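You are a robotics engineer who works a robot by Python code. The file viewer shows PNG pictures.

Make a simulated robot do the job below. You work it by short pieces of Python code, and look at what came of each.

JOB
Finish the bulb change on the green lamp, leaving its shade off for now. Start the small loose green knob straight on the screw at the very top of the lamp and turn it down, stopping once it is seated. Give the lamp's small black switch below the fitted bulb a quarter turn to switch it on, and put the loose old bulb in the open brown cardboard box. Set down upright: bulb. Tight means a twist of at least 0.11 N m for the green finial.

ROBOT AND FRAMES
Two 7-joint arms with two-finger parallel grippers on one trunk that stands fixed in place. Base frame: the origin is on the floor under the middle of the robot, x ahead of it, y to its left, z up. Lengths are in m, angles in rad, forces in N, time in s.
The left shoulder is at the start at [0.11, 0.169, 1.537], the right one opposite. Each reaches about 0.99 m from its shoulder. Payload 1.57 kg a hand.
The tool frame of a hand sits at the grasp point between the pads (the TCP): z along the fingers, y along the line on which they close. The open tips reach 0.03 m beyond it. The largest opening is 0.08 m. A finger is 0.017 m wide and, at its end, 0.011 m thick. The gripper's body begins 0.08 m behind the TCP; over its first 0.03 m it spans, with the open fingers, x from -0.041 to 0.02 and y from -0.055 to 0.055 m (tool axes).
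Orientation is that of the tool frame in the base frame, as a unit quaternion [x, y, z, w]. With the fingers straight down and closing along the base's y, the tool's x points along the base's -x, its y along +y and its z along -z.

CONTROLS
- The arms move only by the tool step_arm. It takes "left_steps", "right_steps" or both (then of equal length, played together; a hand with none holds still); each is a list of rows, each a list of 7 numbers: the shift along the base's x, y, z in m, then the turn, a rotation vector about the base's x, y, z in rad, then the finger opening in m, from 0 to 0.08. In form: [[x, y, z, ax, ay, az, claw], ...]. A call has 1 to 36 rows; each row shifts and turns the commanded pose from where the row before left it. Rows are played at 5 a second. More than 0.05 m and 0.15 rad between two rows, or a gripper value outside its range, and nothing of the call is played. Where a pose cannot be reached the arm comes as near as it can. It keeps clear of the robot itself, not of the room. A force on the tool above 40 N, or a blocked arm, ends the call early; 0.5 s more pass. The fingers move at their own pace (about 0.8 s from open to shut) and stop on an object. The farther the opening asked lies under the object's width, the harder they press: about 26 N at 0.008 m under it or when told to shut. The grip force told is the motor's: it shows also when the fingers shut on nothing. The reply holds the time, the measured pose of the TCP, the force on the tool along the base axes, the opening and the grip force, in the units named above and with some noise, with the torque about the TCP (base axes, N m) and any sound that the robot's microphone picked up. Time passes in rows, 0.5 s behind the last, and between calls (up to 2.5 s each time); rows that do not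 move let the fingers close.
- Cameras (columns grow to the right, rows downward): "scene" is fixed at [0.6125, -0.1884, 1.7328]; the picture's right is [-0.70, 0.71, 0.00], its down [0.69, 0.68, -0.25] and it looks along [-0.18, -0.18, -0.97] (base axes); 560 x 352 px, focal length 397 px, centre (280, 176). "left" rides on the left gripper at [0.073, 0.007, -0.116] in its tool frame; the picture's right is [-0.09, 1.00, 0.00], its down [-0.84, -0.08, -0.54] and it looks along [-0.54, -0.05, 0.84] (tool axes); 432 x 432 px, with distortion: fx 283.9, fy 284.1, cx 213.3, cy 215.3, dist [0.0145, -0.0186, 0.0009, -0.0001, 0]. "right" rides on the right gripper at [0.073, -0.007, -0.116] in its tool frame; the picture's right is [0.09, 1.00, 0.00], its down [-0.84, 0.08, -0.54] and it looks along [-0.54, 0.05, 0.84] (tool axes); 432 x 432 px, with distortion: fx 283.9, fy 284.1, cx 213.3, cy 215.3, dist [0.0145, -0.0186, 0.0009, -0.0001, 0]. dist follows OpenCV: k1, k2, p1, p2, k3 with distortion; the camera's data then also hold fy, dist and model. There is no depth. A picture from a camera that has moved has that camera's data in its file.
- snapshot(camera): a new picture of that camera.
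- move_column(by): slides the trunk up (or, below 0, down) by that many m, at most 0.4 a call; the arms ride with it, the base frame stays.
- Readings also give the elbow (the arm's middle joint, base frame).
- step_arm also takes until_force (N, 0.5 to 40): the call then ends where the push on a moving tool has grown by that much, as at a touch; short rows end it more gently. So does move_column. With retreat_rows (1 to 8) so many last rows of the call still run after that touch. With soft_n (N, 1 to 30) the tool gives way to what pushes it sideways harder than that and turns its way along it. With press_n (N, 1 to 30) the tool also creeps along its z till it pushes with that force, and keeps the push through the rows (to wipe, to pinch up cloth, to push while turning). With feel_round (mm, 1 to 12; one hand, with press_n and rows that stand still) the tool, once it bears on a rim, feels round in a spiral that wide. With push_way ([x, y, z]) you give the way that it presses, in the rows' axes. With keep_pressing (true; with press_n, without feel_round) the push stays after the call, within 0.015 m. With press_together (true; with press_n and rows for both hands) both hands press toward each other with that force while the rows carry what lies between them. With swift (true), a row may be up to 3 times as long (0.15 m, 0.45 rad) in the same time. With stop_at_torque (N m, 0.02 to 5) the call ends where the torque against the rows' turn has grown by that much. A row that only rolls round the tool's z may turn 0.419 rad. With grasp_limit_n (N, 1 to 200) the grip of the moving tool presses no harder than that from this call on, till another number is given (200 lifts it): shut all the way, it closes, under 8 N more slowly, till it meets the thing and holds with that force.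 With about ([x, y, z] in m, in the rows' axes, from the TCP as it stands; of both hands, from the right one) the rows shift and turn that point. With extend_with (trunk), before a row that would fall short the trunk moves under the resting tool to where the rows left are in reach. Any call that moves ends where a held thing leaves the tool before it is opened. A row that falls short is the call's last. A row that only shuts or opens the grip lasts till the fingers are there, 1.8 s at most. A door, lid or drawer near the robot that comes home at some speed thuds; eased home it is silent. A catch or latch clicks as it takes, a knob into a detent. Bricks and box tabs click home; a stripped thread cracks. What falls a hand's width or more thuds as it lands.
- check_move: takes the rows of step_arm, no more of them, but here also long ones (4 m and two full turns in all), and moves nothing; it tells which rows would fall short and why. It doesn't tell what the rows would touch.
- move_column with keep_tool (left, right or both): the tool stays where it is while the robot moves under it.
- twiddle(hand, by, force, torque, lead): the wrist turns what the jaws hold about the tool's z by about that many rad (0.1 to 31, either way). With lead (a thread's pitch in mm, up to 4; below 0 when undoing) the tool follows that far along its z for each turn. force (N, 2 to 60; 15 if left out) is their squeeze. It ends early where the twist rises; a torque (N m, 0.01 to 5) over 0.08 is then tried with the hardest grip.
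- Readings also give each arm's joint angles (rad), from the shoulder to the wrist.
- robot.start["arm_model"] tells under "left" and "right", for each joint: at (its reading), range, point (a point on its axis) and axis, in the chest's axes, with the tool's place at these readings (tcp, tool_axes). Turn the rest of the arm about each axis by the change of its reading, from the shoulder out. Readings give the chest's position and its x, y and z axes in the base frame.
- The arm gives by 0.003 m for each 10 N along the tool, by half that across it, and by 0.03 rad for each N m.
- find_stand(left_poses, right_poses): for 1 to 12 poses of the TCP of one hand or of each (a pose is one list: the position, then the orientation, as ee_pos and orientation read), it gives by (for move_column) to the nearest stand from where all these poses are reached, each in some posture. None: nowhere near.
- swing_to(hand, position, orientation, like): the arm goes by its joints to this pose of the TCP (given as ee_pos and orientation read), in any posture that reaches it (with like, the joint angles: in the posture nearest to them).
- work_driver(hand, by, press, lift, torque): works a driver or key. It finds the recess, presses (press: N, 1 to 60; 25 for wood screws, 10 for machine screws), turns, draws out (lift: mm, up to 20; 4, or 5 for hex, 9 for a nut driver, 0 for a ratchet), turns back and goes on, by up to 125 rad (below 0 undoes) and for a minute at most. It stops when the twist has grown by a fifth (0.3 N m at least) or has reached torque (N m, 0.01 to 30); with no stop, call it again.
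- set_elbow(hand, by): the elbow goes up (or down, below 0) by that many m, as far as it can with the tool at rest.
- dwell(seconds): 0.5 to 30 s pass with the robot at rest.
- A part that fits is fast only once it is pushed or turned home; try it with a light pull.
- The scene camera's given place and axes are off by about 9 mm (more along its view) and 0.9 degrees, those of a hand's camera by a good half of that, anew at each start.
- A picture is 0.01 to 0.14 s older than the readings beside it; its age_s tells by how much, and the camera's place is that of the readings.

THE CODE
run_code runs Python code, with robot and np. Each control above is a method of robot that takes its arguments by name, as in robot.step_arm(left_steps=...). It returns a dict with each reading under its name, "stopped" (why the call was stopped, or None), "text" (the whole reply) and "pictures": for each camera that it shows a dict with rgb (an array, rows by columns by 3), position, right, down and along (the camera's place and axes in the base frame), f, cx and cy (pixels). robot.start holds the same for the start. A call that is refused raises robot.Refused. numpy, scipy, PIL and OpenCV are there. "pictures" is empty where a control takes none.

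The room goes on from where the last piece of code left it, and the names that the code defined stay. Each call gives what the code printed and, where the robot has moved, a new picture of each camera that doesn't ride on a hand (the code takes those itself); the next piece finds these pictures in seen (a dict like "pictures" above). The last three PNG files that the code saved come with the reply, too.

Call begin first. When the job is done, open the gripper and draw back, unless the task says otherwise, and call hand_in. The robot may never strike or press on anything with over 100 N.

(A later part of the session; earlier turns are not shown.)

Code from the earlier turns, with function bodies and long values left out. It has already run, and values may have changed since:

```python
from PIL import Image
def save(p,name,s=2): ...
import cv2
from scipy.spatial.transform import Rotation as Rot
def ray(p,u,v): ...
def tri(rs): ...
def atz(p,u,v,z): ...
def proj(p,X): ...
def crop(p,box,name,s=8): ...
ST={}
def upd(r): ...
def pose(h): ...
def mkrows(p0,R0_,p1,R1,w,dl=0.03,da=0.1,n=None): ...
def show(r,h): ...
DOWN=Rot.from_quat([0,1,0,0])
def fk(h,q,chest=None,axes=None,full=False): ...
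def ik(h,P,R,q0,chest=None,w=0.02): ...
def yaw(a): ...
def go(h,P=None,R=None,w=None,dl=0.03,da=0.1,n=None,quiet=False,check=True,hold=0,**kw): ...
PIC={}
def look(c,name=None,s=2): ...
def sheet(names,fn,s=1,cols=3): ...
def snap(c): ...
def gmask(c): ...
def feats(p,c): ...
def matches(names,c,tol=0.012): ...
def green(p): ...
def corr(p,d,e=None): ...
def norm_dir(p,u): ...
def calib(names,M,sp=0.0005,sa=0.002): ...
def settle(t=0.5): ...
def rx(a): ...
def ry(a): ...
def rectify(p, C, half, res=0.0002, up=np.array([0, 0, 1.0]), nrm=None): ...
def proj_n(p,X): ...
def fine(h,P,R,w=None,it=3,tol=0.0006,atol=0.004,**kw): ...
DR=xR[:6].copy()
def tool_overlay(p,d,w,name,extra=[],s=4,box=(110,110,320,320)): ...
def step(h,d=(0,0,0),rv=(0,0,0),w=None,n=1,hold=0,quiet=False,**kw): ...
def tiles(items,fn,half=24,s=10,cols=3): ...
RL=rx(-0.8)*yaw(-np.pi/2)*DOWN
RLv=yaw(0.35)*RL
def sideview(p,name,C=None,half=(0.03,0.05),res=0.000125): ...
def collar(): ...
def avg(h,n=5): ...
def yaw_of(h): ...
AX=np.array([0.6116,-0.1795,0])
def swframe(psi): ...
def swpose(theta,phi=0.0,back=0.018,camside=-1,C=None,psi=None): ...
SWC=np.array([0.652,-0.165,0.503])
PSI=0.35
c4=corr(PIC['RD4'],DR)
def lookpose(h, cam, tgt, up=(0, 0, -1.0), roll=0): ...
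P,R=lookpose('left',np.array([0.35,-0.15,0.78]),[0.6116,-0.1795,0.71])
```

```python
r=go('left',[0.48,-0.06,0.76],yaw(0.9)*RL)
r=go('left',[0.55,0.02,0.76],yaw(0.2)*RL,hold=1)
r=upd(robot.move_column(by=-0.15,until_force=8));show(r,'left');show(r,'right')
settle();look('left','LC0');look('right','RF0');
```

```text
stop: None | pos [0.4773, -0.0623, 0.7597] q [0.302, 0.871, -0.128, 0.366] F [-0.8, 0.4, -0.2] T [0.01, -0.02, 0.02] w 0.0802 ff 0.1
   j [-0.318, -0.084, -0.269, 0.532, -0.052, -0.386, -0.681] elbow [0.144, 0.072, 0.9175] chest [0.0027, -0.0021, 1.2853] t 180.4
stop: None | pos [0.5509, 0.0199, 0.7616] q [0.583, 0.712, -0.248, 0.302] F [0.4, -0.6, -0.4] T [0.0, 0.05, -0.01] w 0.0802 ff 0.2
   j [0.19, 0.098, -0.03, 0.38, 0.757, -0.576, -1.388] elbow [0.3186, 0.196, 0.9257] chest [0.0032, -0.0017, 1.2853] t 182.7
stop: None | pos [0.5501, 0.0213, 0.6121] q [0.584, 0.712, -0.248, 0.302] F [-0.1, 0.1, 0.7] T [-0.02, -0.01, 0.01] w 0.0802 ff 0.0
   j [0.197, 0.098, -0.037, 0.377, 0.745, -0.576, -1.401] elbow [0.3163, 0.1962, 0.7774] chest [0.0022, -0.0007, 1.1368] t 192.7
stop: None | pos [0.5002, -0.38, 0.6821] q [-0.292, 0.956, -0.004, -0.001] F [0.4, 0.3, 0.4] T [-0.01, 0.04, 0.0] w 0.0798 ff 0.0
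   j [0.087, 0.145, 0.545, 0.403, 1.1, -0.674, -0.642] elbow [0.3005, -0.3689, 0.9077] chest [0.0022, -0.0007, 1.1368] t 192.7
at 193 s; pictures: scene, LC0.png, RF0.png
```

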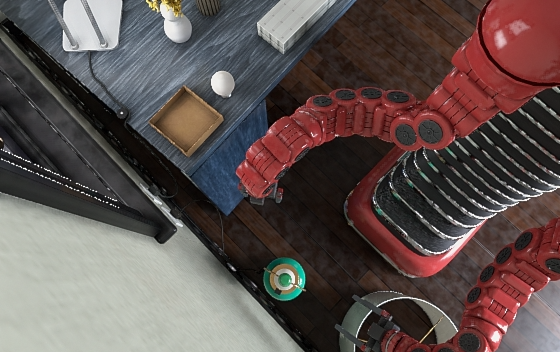

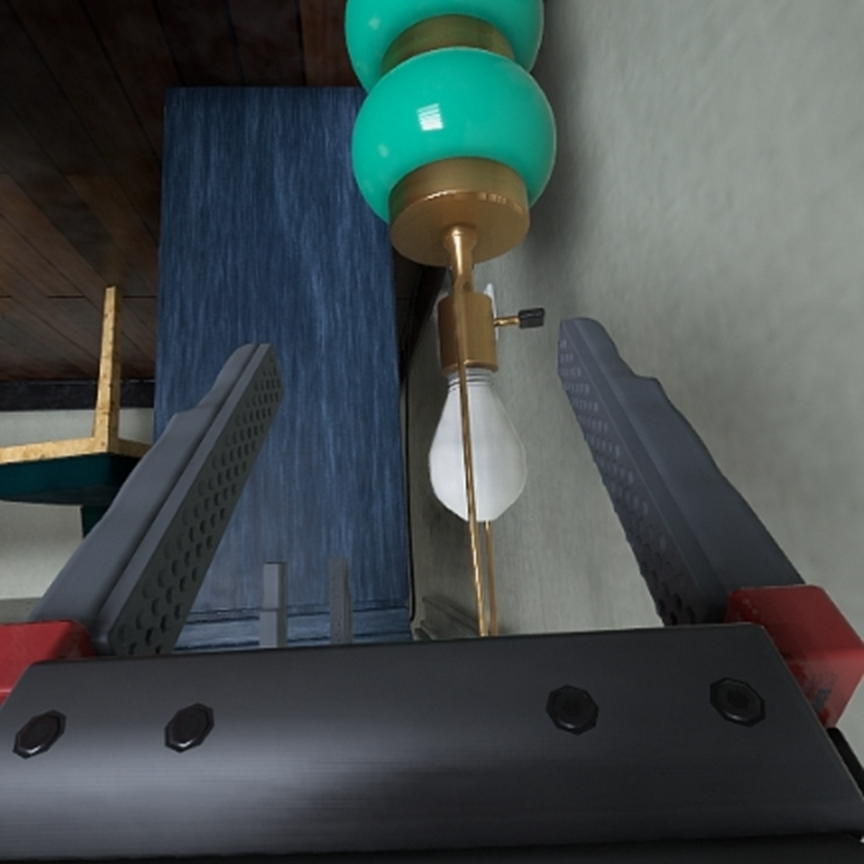

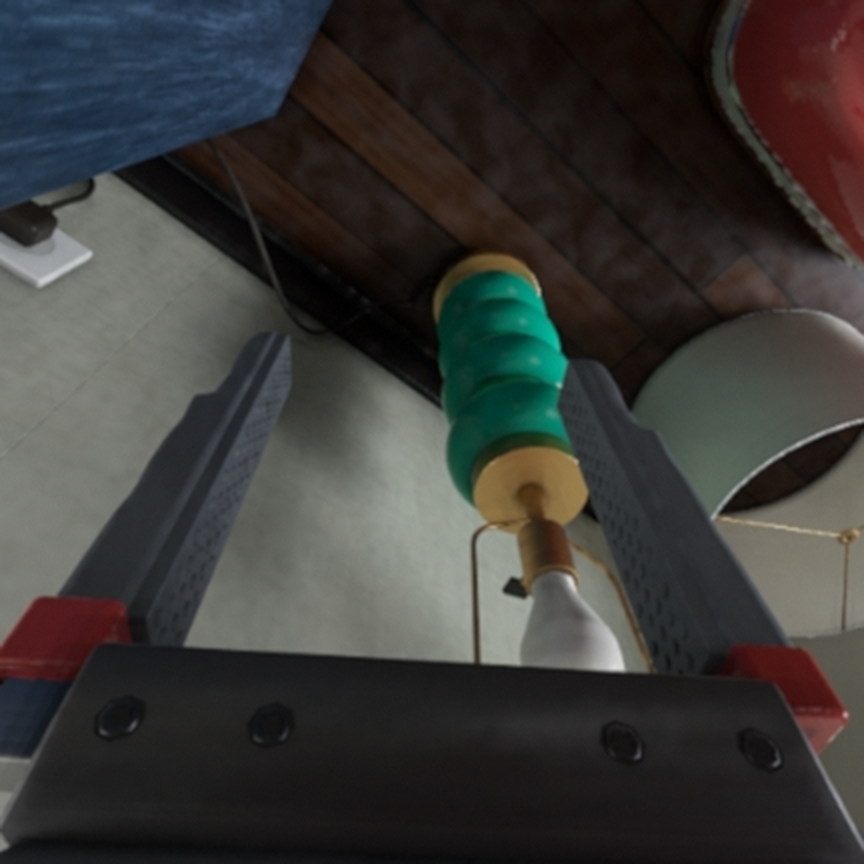

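```python
P,R=swpose(np.radians(45),0.0,back=0.20);print(P)
r=go('left',P,R,w=0.04,hold=1);settle();look('left','LC1')
r=upd(robot.move_column(by=-0.12,keep_tool='left'));show(r,'left');show(r,'right')
P,R=swpose(np.radians(35),0.0,back=0.14);print(P)
r=go('left',P,R,hold=1);settle();look('left','LC2');look('right','RF1');
```

```text
[ 0.6035 -0.0322  0.6444]
stop: None | pos [0.6027, -0.0313, 0.643] q [-0.162, 0.91, -0.375, 0.067] F [0.3, 0.8, -0.5] T [-0.03, -0.04, 0.01] w 0.0399 ff 0.0
   j [0.302, 0.113, -0.29, 0.361, 0.222, -0.552, 0.25] elbow [0.3462, 0.123, 0.8104] chest [0.0022, -0.0009, 1.1368] t 197.2
stop: None | pos [0.6024, -0.0315, 0.6434] q [-0.161, 0.911, -0.375, 0.066] F [-0.2, -0.1, -0.4] T [0.0, -0.02, 0.02] w 0.0399 ff 0.1
   j [0.213, 0.14, -0.339, 0.464, 0.129, -0.686, 0.429] elbow [0.3665, 0.105, 0.7453] chest [0.0028, -0.001, 1.0169] t 200.1
stop: None | pos [0.4982, -0.3791, 0.5623] q [-0.292, 0.957, -0.003, 0.0] F [0.2, 0.2, 0.0] T [-0.01, -0.03, 0.0] w 0.0798 ff 0.0
   j [0.093, 0.147, 0.541, 0.405, 1.094, -0.675, -0.642] elbow [0.3039, -0.3666, 0.7852] chest [0.0028, -0.001, 1.0169] t 200.1
[ 0.6127 -0.0573  0.5833]
stop: None | pos [0.6121, -0.0601, 0.5854] q [-0.158, 0.873, -0.455, 0.079] F [-0.8, 1.1, -0.1] T [0.02, 0.01, 0.03] w 0.0399 ff 0.1
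   j [0.351, 0.108, -0.349, 0.377, 0.284, -0.565, 0.255] elbow [0.3477, 0.1145, 0.7047] chest [0.0027, -0.001, 1.017] t 201.4
at 202 s; pictures: scene, LC1.png, LC2.png, RF1.png
```

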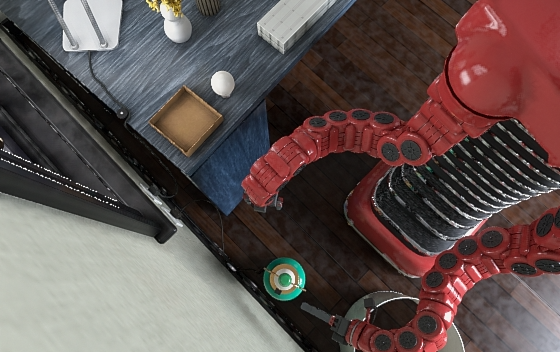

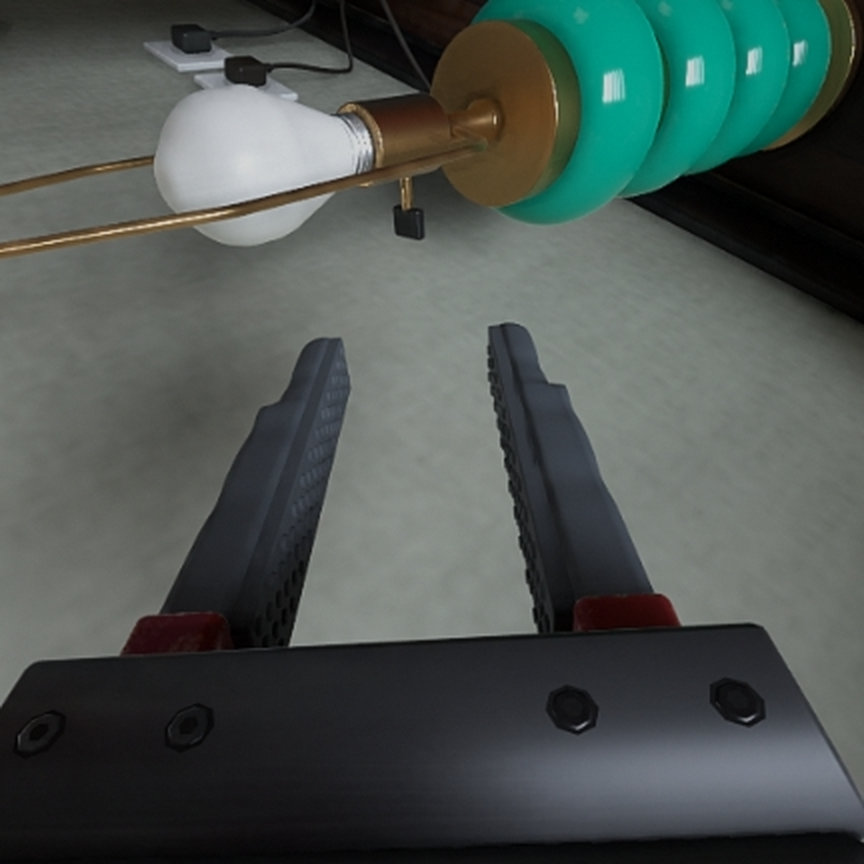

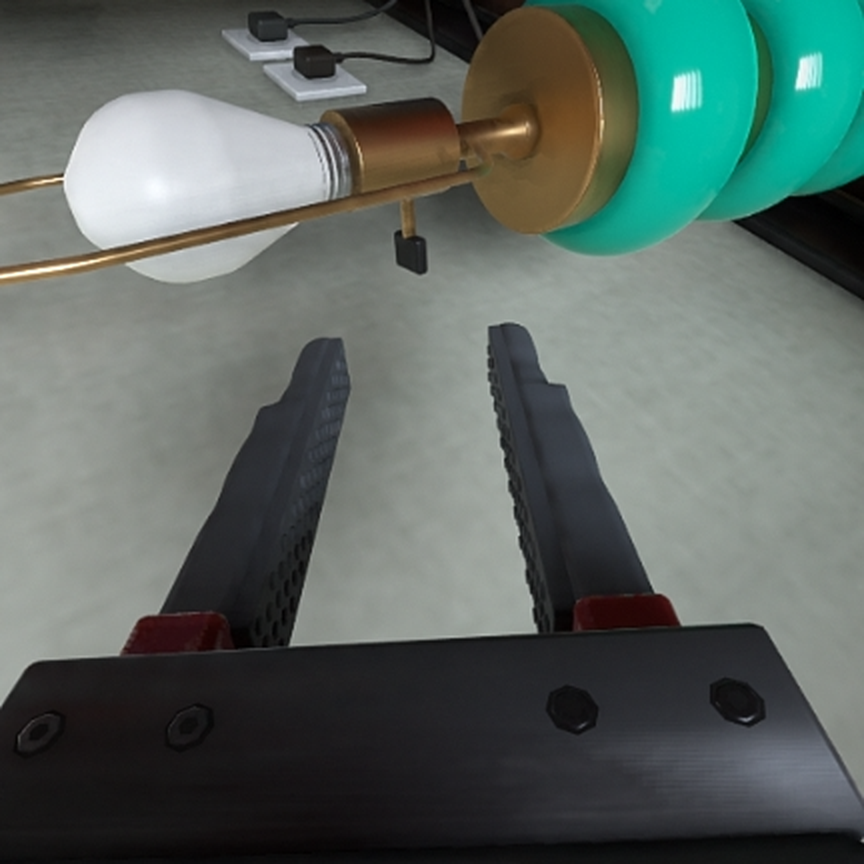

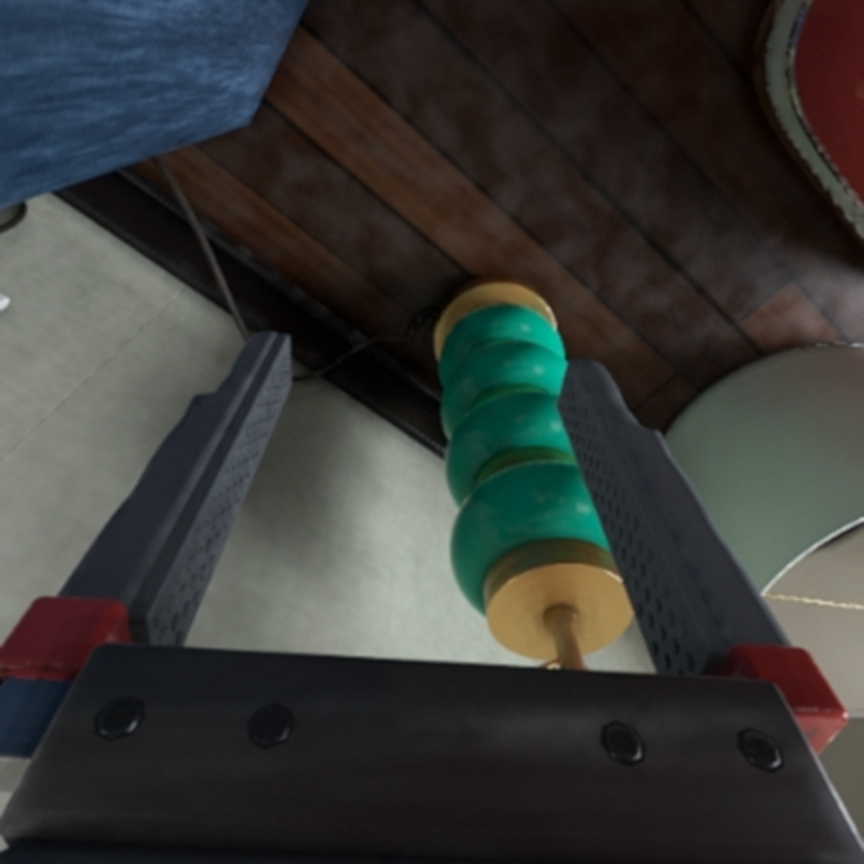

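```python
namesL=['L0','L1','LA0','LA2','LB0','LB1','LB2','LC0','LC1','LC2']
ML=[m for m in matches(namesL,'left') if np.linalg.norm(m[2]-m[3])>3]
print(len(ML))
# hand-picked: paddle middle and disc middle
pad={'L0':(152.8,52),'L1':(139.5,136.5),'LA0':(235,77.3),'LA2':(242.3,46.5),'LC0':(265.3,158.3),'LC1':(204,110.7),'LC2':(205,125.5)}
nn=list(pad)
tiles([(PIC[n],pad[n]) for n in nn]+[(PIC['LB0'],proj(PIC['LB0'],SWC))],'a.png',half=18,s=12,cols=4)
xL,e=calib(namesL,ML)
```

```text
L0 L1 31; L0 LA0 0; L0 LA2 2; L0 LB0 2; L0 LB1 1; L0 LB2 3; L0 LC0 4; L0 LC1 0; L0 LC2 1; L1 LA0 5; L1 LA2 5; L1 LB0 5; L1 LB1 10; L1 LB2 5; L1 LC0 6; L1 LC1 6; L1 LC2 3; LA0 LA2 181; LA0 LB0 194; LA0 LB1 22; LA0 LB2 2; LA0 LC0 96; LA0 LC1 3; LA0 LC2 4; LA2 LB0 186; LA2 LB1 23; LA2 LB2 5; LA2 LC0 83; LA2 LC1 1; LA2 LC2 1; LB0 LB1 24; LB0 LB2 6; LB0 LC0 102; LB0 LC1 9; LB0 LC2 4; LB1 LB2 26; LB1 LC0 13; LB1 LC1 19; LB1 LC2 15; LB2 LC0 0; LB2 LC1 1; LB2 LC2 3; LC0 LC1 1; LC0 LC2 3; LC1 LC2 52; 1136
med err 0.4400053543206846 -> 0.116186055848357 d [ 0.0024  0.0037 -0.0038 -0.0044 -0.0017  0.0003] sd [0.0006 0.0012 0.0017 0.0017 0.0018 0.002 ]
[[-0.0001 -0.0001  0.     -0.0016  0.0002  0.0002]
 [ 0.0001 -0.0001 -0.0001 -0.0011 -0.0018  0.0004]
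 [ 0.0001  0.0002 -0.0004  0.0002  0.0005 -0.0008]
 [ 0.      0.0003 -0.0001  0.0027 -0.0005  0.0005]
 [-0.0003 -0.0001  0.0001  0.0012  0.0021  0.0007]
 [ 0.0001 -0.0002 -0.0001 -0.0009 -0.0007 -0.0005]
 [ 0.0004 -0.0002  0.0007 -0.0001 -0.0034 -0.    ]
 [ 0.0001  0.0001  0.0001 -0.0012  0.0003  0.0005]
 [ 0.      0.0005 -0.0003  0.0019  0.0011 -0.0009]
 [-0.0005 -0.0004 -0.      0.001  -0.     -0.0021]]
at 202 s; pictures: a.png
```

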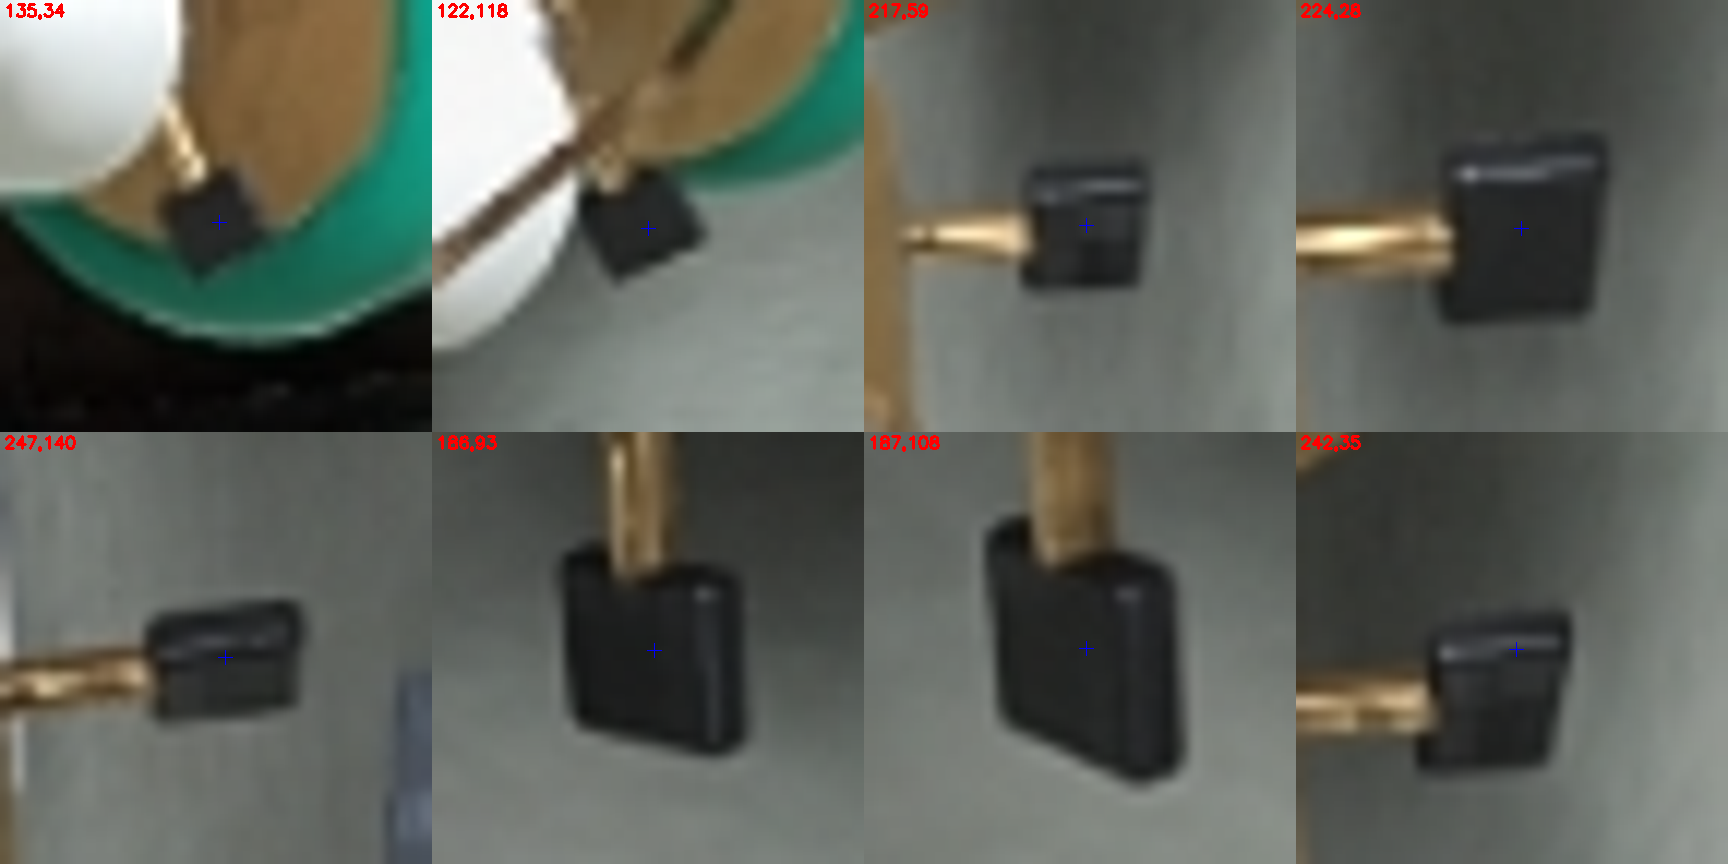

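```python
DL=xL[:6].copy()
CL={n:corr(PIC[n],DL,xL[6+6*i:12+6*i]) for i,n in enumerate(namesL)}
pad['LB0']=(242+(1495-1296)/12-0.5,35+(692-432)/12-0.5);pad['L0']=(152.4,52);pad['L1']=(139,136.3);pad['LC0']=(265.2,158.5)
X,e=tri([ray(CL[n],*pad[n]) for n in pad]);print(X,e, np.hypot(*(X-AX)[:2]),np.arctan2(*(X-AX)[1::-1]))
print('disc by left',tri([ray(CL['LA2'],220.3,232),ray(CL['LB2'],210.8,224)]))
def boxpts(Cc,psi,roll,dims):
    a,t,z=swframe(psi);u=np.cos(roll)*t+np.sin(roll)*z;v=np.cross(a,u)
    return np.array([Cc+sx*dims[0]/2*a+sy*dims[1]/2*u+sz*dims[2]/2*v for sx in(-1,1) for sy in(-1,1) for sz in(-1,1)])
def boxtiles(cs,Cc,psi,roll,dims,fn,half=18,s=12,cols=4):
    ims=[]
    for p in cs:
        c=proj(p,Cc);x0,y0=int(round(c[0]))-half,int(round(c[1]))-half
        im=np.array(Image.fromarray(p['rgb']).crop((x0,y0,x0+2*half,y0+2*half)).resize((2*half*s,2*half*s),Image.BICUBIC))
        im=(255*(im/255.)**0.7).astype(np.uint8)
        U=((proj_n(p,boxpts(Cc,psi,roll,dims))+0.5-[x0,y0])*s).astype(int)
        for i in range(8):
            for b in(1,2,4):
                if not i&b: cv2.line(im,tuple(map(int,U[i])),tuple(map(int,U[i|b])),(255,0,0),1)
        ims.append(im)
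    while len(ims)%cols: ims.append(np.zeros_like(ims[0]))
    Image.fromarray(np.vstack([np.hstack(ims[i:i+cols]) for i in range(0,len(ims),cols)])).save(fn)
PSI=float(np.arctan2(*(X-AX)[1::-1]));SWC=X.copy()
boxtiles([CL[n] for n in pad],SWC,PSI,0,(0.016,0.02,0.005),'a.png')
a,t,z=swframe(PSI)
Image.fromarray(np.hstack([rectify(CL['LB2'],AX+[0,0,0.57],(0.09,0.17),0.0004,nrm=a),rectify(CL['LC0'],AX+[0,0,0.50],(0.09,0.17),0.0004,nrm=-t)])).save('b.png')
```

```text
[ 0.6516 -0.1679  0.5097] [0.0004, 0.0008, 0.0005, 0.0008, 0.0007, 0.0005, 0.0002, 0.0003] 0.04163903974325814 0.28152311637834515
disc by left (array([ 0.6103, -0.1803,  0.7283]), [0.0, 0.0])
at 202 s; pictures: a.png, b.png
```

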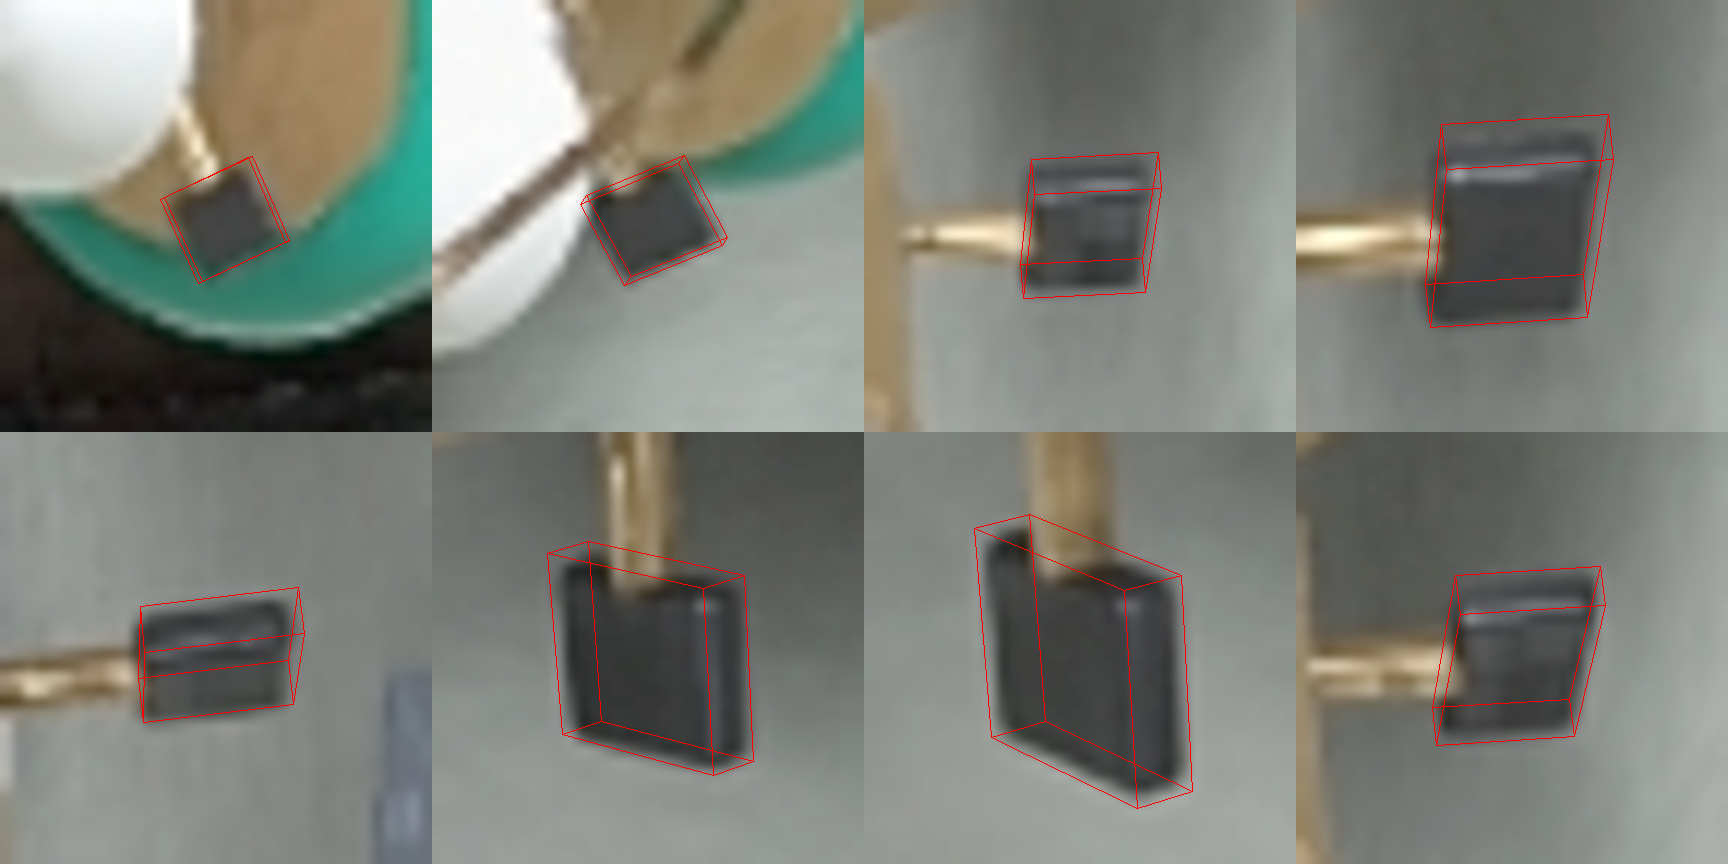

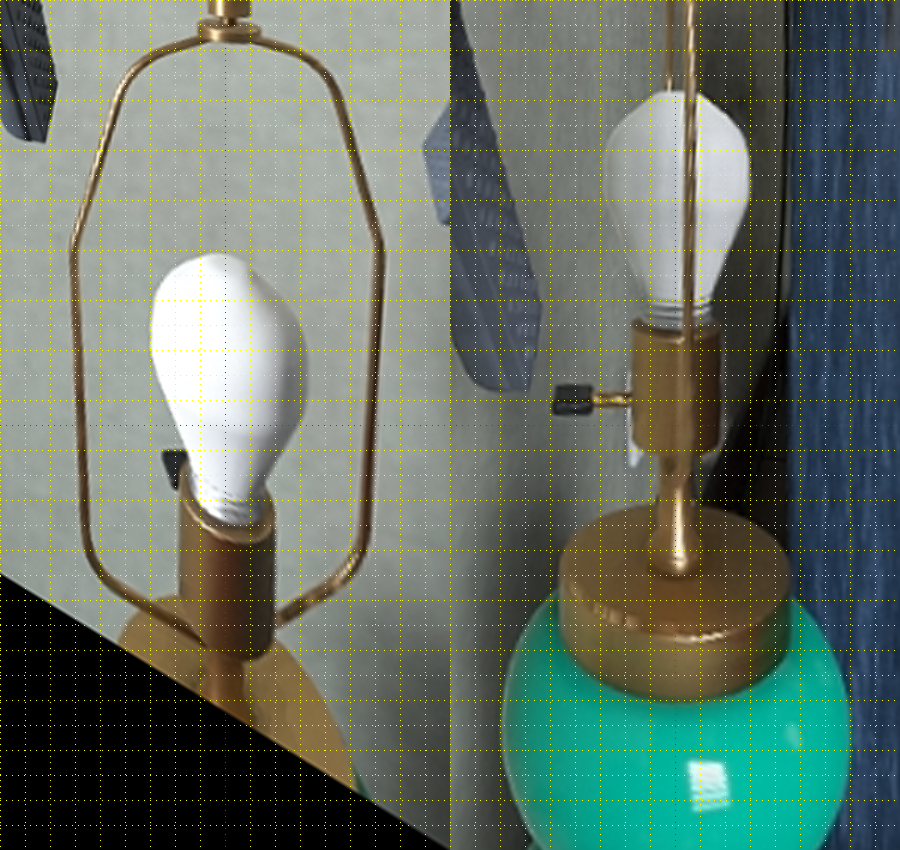

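```python
PSI=0.29
def seg(p,q,n): return np.linspace(p,q,n)
def lamp_cloud():
    a,t,z=swframe(PSI);P=[]
    prof=[(0.30,0.06),(0.35,0.062),(0.38,0.07),(0.405,0.063),(0.418,0.047),(0.442,0.046),(0.4425,0.008),(0.485,0.008),(0.486,0.018),(0.54,0.018),(0.541,0.013),(0.555,0.017),(0.585,0.029),(0.605,0.03),(0.625,0.021),(0.636,0.004)]
    for (z0,r0),(z1,r1) in zip(prof[:-1],prof[1:]):
        for zz,rr in seg((z0,r0),(z1,r1),8):
            for an in np.arange(0,6.28,0.15): P.append(AX+[rr*np.cos(an),rr*np.sin(an),zz])
    hp=[(0,0.475),(0.047,0.505),(0.057,0.52),(0.063,0.64),(0.044,0.705),(0.03,0.718),(0,0.726)]
    for s in(-1,1):
        for u,v in zip(hp[:-1],hp[1:]):
            for y,zz in seg(u,v,30):
                for o in(-0.002,0.002): P.append(AX+s*y*t+zz*z+o*a)
    for zz in np.arange(0.73,0.796,0.005):
        for an in np.arange(0,6.28,0.4): P.append(AX+[0.016*np.cos(an),0.016*np.sin(an),zz])
    return np.array(P)
LC=lamp_cloud()
def parts(w):
    return {'fing':([-0.0085,-w/2-0.011,-0.0],[0.0085,w/2+0.011,0.03]),'fing2':([-0.0095,-w/2-0.02,-0.08],[0.0095,w/2+0.02,0.0]),
     'body':([-0.041,-0.055,-0.11],[0.02,0.055,-0.08]),'cam':([0.02,-0.025,-0.155],[0.10,0.035,-0.10]),'wrist':([-0.05,-0.055,-0.27],[0.05,0.055,-0.11])}
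def clear(P,R,w=0.02):
    Q=R.inv().apply(LC-P);out={}
    for k,(lo,hi) in parts(w).items():
        lo=np.array(lo);hi=np.array(hi)
        d=np.linalg.norm(np.maximum(0,np.maximum(lo-Q,Q-hi)),axis=1).min()
        cs=np.array([[x,y,zz] for x in(lo[0],hi[0]) for y in(lo[1],hi[1]) for zz in(lo[2],hi[2])])
        out[k]=(int(d*1000),int((0.742-(P+R.apply(cs))[:,0].max())*1000))
    return out
for cs in(-1,1):
  for phi in(0,10,20):
    print('cam',cs,'phi',phi)
    for th in(-45,-30,0,30,45,60,75,90):
        print('  ',th,clear(*swpose(np.radians(th),np.radians(phi),back=0.02,camside=cs)))
```

```text
cam -1 phi 0
   -45 {'fing': (15, 75), 'fing2': (0, 79), 'body': (0, 60), 'cam': (0, 126), 'wrist': (0, 57)}
   -30 {'fing': (15, 76), 'fing2': (10, 81), 'body': (5, 68), 'cam': (27, 134), 'wrist': (18, 66)}
   0 {'fing': (15, 79), 'fing2': (19, 87), 'body': (44, 79), 'cam': (61, 143), 'wrist': (70, 79)}
   30 {'fing': (15, 76), 'fing2': (14, 81), 'body': (19, 68), 'cam': (30, 135), 'wrist': (22, 66)}
   45 {'fing': (15, 75), 'fing2': (12, 79), 'body': (13, 60), 'cam': (5, 128), 'wrist': (0, 57)}
   60 {'fing': (15, 75), 'fing2': (4, 76), 'body': (0, 51), 'cam': (0, 120), 'wrist': (0, 47)}
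   75 {'fing': (15, 75), 'fing2': (2, 74), 'body': (0, 43), 'cam': (0, 111), 'wrist': (0, 36)}
   90 {'fing': (15, 76), 'fing2': (2, 72), 'body': (0, 35), 'cam': (0, 102), 'wrist': (0, 26)}
cam -1 phi 10
   -45 {'fing': (13, 77), 'fing2': (3, 75), 'body': (0, 42), 'cam': (0, 106), 'wrist': (0, 34)}
   -30 {'fing': (13, 78), 'fing2': (15, 78), 'body': (11, 49), 'cam': (31, 114), 'wrist': (24, 43)}
   0 {'fing': (14, 80), 'fing2': (23, 83), 'body': (56, 61), 'cam': (69, 124), 'wrist': (78, 55)}
   30 {'fing': (13, 78), 'fing2': (18, 78), 'body': (37, 49), 'cam': (37, 115), 'wrist': (31, 43)}
   45 {'fing': (13, 77), 'fing2': (17, 75), 'body': (25, 42), 'cam': (11, 108), 'wrist': (12, 34)}
   60 {'fing': (13, 76), 'fing2': (15, 71), 'body': (16, 33), 'cam': (0, 99), 'wrist': (12, 20)}
   75 {'fing': (13, 74), 'fing2': (15, 63), 'body': (12, 23), 'cam': (0, 86), 'wrist': (12, 0)}
   90 {'fing': (13, 73), 'fing2': (16, 56), 'body': (11, 14), 'cam': (2, 73), 'wrist': (13, -20)}
cam -1 phi 20
   -45 {'fing': (12, 75), 'fing2': (11, 61), 'body': (3, 21), 'cam': (5, 78), 'wrist': (4, -9)}
   -30 {'fing': (12, 77), 'fing2': (20, 67), 'body': (20, 29), 'cam': (38, 88), 'wrist': (33, 5)}
   0 {'fing': (13, 80), 'fing2': (27, 75), 'body': (68, 41), 'cam': (78, 100), 'wrist': (87, 23)}
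   30 {'fing': (12, 77), 'fing2': (22, 67), 'body': (52, 29), 'cam': (46, 89), 'wrist': (47, 5)}
   45 {'fing': (12, 75), 'fing2': (21, 61), 'body': (38, 21), 'cam': (19, 80), 'wrist': (37, -9)}
   60 {'fing': (12, 73), 'fing2': (21, 54), 'body': (31, 12), 'cam': (0, 69), 'wrist': (37, -26)}
   75 {'fing': (12, 71), 'fing2': (21, 47), 'body': (28, 3), 'cam': (0, 56), 'wrist': (32, -45)}
   90 {'fing': (12, 70), 'fing2': (21, 40), 'body': (27, -4), 'cam': (6, 43), 'wrist': (30, -65)}
cam 1 phi 0
   -45 {'fing': (15, 75), 'fing2': (0, 79), 'body': (0, 80), 'cam': (27, 13), 'wrist': (0, 57)}
   -30 {'fing': (15, 76), 'fing2': (10, 81), 'body': (3, 88), 'cam': (52, 20), 'wrist': (18, 66)}
   0 {'fing': (15, 79), 'fing2': (19, 87), 'body': (40, 99), 'cam': (85, 28), 'wrist': (70, 79)}
   30 {'fing': (15, 76), 'fing2': (14, 81), 'body': (0, 88), 'cam': (64, 19), 'wrist': (22, 66)}
   45 {'fing': (15, 75), 'fing2': (12, 79), 'body': (0, 80), 'cam': (57, 11), 'wrist': (0, 57)}
   60 {'fing': (15, 75), 'fing2': (4, 76), 'body': (0, 71), 'cam': (45, 3), 'wrist': (0, 47)}
   75 {'fing': (15, 75), 'fing2': (2, 74), 'body': (0, 63), 'cam': (40, -6), 'wrist': (0, 36)}
   90 {'fing': (15, 76), 'fing2': (2, 72), 'body': (0, 55), 'cam': (38, -15), 'wrist': (0, 26)}
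cam 1 phi 10
   -45 {'fing': (13, 77), 'fing2': (3, 75), 'body': (0, 62), 'cam': (40, -8), 'wrist': (0, 34)}
   -30 {'fing': (13, 78), 'fing2': (15, 78), 'body': (6, 70), 'cam': (62, -2), 'wrist': (24, 43)}
   0 {'fing': (14, 80), 'fing2': (23, 83), 'body': (48, 82), 'cam': (97, 4), 'wrist': (78, 55)}
   30 {'fing': (13, 78), 'fing2': (18, 78), 'body': (16, 70), 'cam': (82, -3), 'wrist': (31, 43)}
   45 {'fing': (13, 77), 'fing2': (17, 75), 'body': (16, 62), 'cam': (70, -10), 'wrist': (12, 34)}
   60 {'fing': (13, 76), 'fing2': (15, 71), 'body': (0, 54), 'cam': (60, -19), 'wrist': (12, 20)}
   75 {'fing': (13, 74), 'fing2': (15, 63), 'body': (0, 43), 'cam': (56, -31), 'wrist': (12, 0)}
   90 {'fing': (13, 73), 'fing2': (16, 56), 'body': (0, 34), 'cam': (55, -43), 'wrist': (13, -20)}
cam 1 phi 20
   -45 {'fing': (12, 75), 'fing2': (11, 61), 'body': (0, 41), 'cam': (54, -35), 'wrist': (4, -9)}
   -30 {'fing': (12, 77), 'fing2': (20, 67), 'body': (12, 50), 'cam': (72, -28), 'wrist': (33, 5)}
   0 {'fing': (13, 80), 'fing2': (27, 75), 'body': (59, 62), 'cam': (109, -19), 'wrist': (87, 23)}
   30 {'fing': (12, 77), 'fing2': (22, 67), 'body': (35, 50), 'cam': (96, -29), 'wrist': (47, 5)}
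   45 {'fing': (12, 75), 'fing2': (21, 61), 'body': (28, 41), 'cam': (83, -37), 'wrist': (37, -9)}
   60 {'fing': (12, 73), 'fing2': (21, 54), 'body': (17, 32), 'cam': (75, -47), 'wrist': (37, -26)}
   75 {'fing': (12, 71), 'fing2': (21, 47), 'body': (13, 23), 'cam': (72, -57), 'wrist': (32, -45)}
   90 {'fing': (12, 70), 'fing2': (21, 40), 'body': (11, 14), 'cam': (72, -67), 'wrist': (30, -65)}
at 202 s; pictures: none, as the robot has not moved
```

```python
for cam in([0.52,-0.44,0.62],[0.58,-0.44,0.60],[0.45,-0.42,0.60],[0.62,-0.44,0.64]):
  for up in([0,0,-1],[-1,0,0],[0,0,1]):
    P,R=lookpose('right',np.array(cam),SWC+[0,0.03,0.02],up=up)
    res=[]
    for ch in(1.017,0.8):
        q,e1,e2=ik('right',P,R,ST['right_joint angles'],chest=[0.003,0,ch]);pts=fk('right',q,[0.003,0,ch],full=True)[2]
        res.append((round(e1,3),round(e2,2),np.round(pts[3],2),np.round(pts[5],2)))
    print(cam,up,P,R.apply([0,0,1]),res)
```

```text
[0.52, -0.44, 0.62] [0, 0, -1] [ 0.5726 -0.3189  0.5824] [ 0.3212  0.5884 -0.742 ] [(np.float64(0.0), 0.0, array([ 0.32, -0.4 ,  0.75]), array([ 0.5 , -0.45,  0.74])), (np.float64(0.008), 0.08, array([ 0.31, -0.42,  0.66]), array([ 0.48, -0.44,  0.73]))]
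[0.52, -0.44, 0.62] [-1, 0, 0] [ 0.5716 -0.3182  0.5837] [-0.1739  0.9247 -0.3386] [(np.float64(0.052), 0.32, array([ 0.36, -0.41,  0.81]), array([ 0.52, -0.47,  0.71])), (np.float64(0.046), 0.5, array([ 0.31, -0.43,  0.58]), array([ 0.49, -0.47,  0.64]))]
[0.52, -0.44, 0.62] [0, 0, 1] [ 0.5731 -0.3184  0.585 ] [0.3261 0.8972 0.2978] [(np.float64(0.055), 0.3, array([ 0.29, -0.41,  0.72]), array([ 0.42, -0.47,  0.59])), (np.float64(0.008), 0.07, array([ 0.31, -0.44,  0.57]), array([ 0.49, -0.5 ,  0.53]))]
[0.58, -0.44, 0.6] [0, 0, -1] [ 0.6107 -0.31    0.5684] [ 0.2193  0.6677 -0.7114] [(np.float64(0.01), 0.05, array([ 0.38, -0.39,  0.8 ]), array([ 0.55, -0.44,  0.73])), (np.float64(0.014), 0.17, array([ 0.35, -0.4 ,  0.65]), array([ 0.53, -0.44,  0.7 ]))]
[0.58, -0.44, 0.6] [-1, 0, 0] [ 0.6096 -0.3095  0.5697] [-0.3363  0.9019 -0.271 ] [(np.float64(0.083), 0.47, array([ 0.38, -0.39,  0.81]), array([ 0.54, -0.44,  0.72])), (np.float64(0.058), 0.46, array([ 0.38, -0.42,  0.72]), array([ 0.55, -0.46,  0.66]))]
[0.58, -0.44, 0.6] [0, 0, 1] [ 0.611  -0.3095  0.571 ] [0.1586 0.9269 0.3401] [(np.float64(0.084), 0.45, array([ 0.31, -0.39,  0.73]), array([ 0.45, -0.45,  0.6 ])), (np.float64(0.03), 0.23, array([ 0.33, -0.42,  0.57]), array([ 0.51, -0.48,  0.52]))]
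[0.45, -0.42, 0.6] [0, 0, -1] [ 0.528  -0.3107  0.5714] [ 0.4648  0.5481 -0.6953] [(np.float64(0.0), 0.0, array([ 0.24, -0.42,  0.71]), array([ 0.43, -0.43,  0.72])), (np.float64(0.0), 0.0, array([ 0.27, -0.46,  0.62]), array([ 0.43, -0.43,  0.72]))]
[0.45, -0.42, 0.6] [-1, 0, 0] [ 0.5271 -0.3098  0.5726] [ 0.0357  0.9536 -0.299 ] [(np.float64(0.027), 0.16, array([ 0.33, -0.42,  0.78]), array([ 0.48, -0.49,  0.67])), (np.float64(0.029), 0.28, array([ 0.27, -0.44,  0.57]), array([ 0.45, -0.48,  0.63]))]
[0.45, -0.42, 0.6] [0, 0, 1] [ 0.5284 -0.3104  0.574 ] [0.4927 0.7916 0.3613] [(np.float64(0.033), 0.2, array([ 0.25, -0.4 ,  0.68]), array([ 0.38, -0.45,  0.55])), (np.float64(0.0), 0.0, array([ 0.24, -0.41,  0.48]), array([ 0.42, -0.48,  0.5 ]))]
[0.62, -0.44, 0.64] [0, 0, -1] [ 0.6333 -0.3122  0.5919] [ 0.1221  0.5961 -0.7935] [(np.float64(0.016), 0.09, array([ 0.4 , -0.37,  0.83]), array([ 0.58, -0.42,  0.77])), (np.float64(0.024), 0.29, array([ 0.37, -0.37,  0.68]), array([ 0.55, -0.42,  0.73]))]
[0.62, -0.44, 0.64] [-1, 0, 0] [ 0.6321 -0.3116  0.5932] [-0.4543  0.8145 -0.3608] [(np.float64(0.087), 0.53, array([ 0.4 , -0.38,  0.84]), array([ 0.57, -0.43,  0.76])), (np.float64(0.072), 0.56, array([ 0.39, -0.4 ,  0.76]), array([ 0.57, -0.44,  0.7 ]))]
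[0.62, -0.44, 0.64] [0, 0, 1] [ 0.6336 -0.3113  0.5944] [0.0422 0.9746 0.2198] [(np.float64(0.089), 0.47, array([ 0.33, -0.4 ,  0.75]), array([ 0.48, -0.46,  0.65])), (np.float64(0.042), 0.31, array([ 0.35, -0.43,  0.61]), array([ 0.53, -0.48,  0.57]))]
at 202 s; pictures: none, as the robot has not moved
```

```python
P,R=lookpose('right',np.array([0.45,-0.39,0.66]),[0.58,0.0,0.62]);print(P,R.apply([0,0,1]))
r=go('right',P,R,hold=1);settle()
def model_overlay(p,h,w,name,box=None,s=3):
    P,R=pose(h)
    box=box or (0,0,p['rgb'].shape[1],p['rgb'].shape[0])
    im=Image.fromarray(p['rgb']).crop(box);im=np.array(im.resize((im.width*s,im.height*s),Image.BICUBIC));im=(255*(im/255.)**0.7).astype(np.uint8)
    for k,(lo,hi) in parts(w).items():
        cs=np.array([[x,y,zz] for x in(lo[0],hi[0]) for y in(lo[1],hi[1]) for zz in(lo[2],hi[2])])
        U=((proj_n(p,P+R.apply(cs))+0.5-box[:2])*s).astype(int)
        for i in range(8):
            for b in(1,2,4):
                if not i&b: cv2.line(im,tuple(map(int,U[i])),tuple(map(int,U[i|b])),{'cam':(0,255,0),'body':(255,255,0)}.get(k,(0,255,255)),1)
    Image.fromarray(im).save(name)
p=corr(look('right','RG0'),DR)
model_overlay(p,'left',0.04,'a.png',(100,100,340,330),5)
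model_overlay(snap('scene'),'left',0.04,'b.png',(250,240,430,352),7)
```

```text
[ 0.4931 -0.2605  0.6454] [ 0.3043  0.725  -0.6179]
stop: None | pos [0.4942, -0.2627, 0.6466] q [-0.517, 0.736, 0.231, 0.371] F [-0.3, 0.6, 0.1] T [0.0, -0.01, 0.0] w 0.0798 ff 0.1
   j [0.45, 0.131, 0.466, 0.403, 1.899, -0.611, -1.3] elbow [0.2286, -0.4076, 0.7499] chest [0.0025, -0.0011, 1.0165] t 204.5
at 205 s; pictures: scene, RG0.png, a.png, b.png
```

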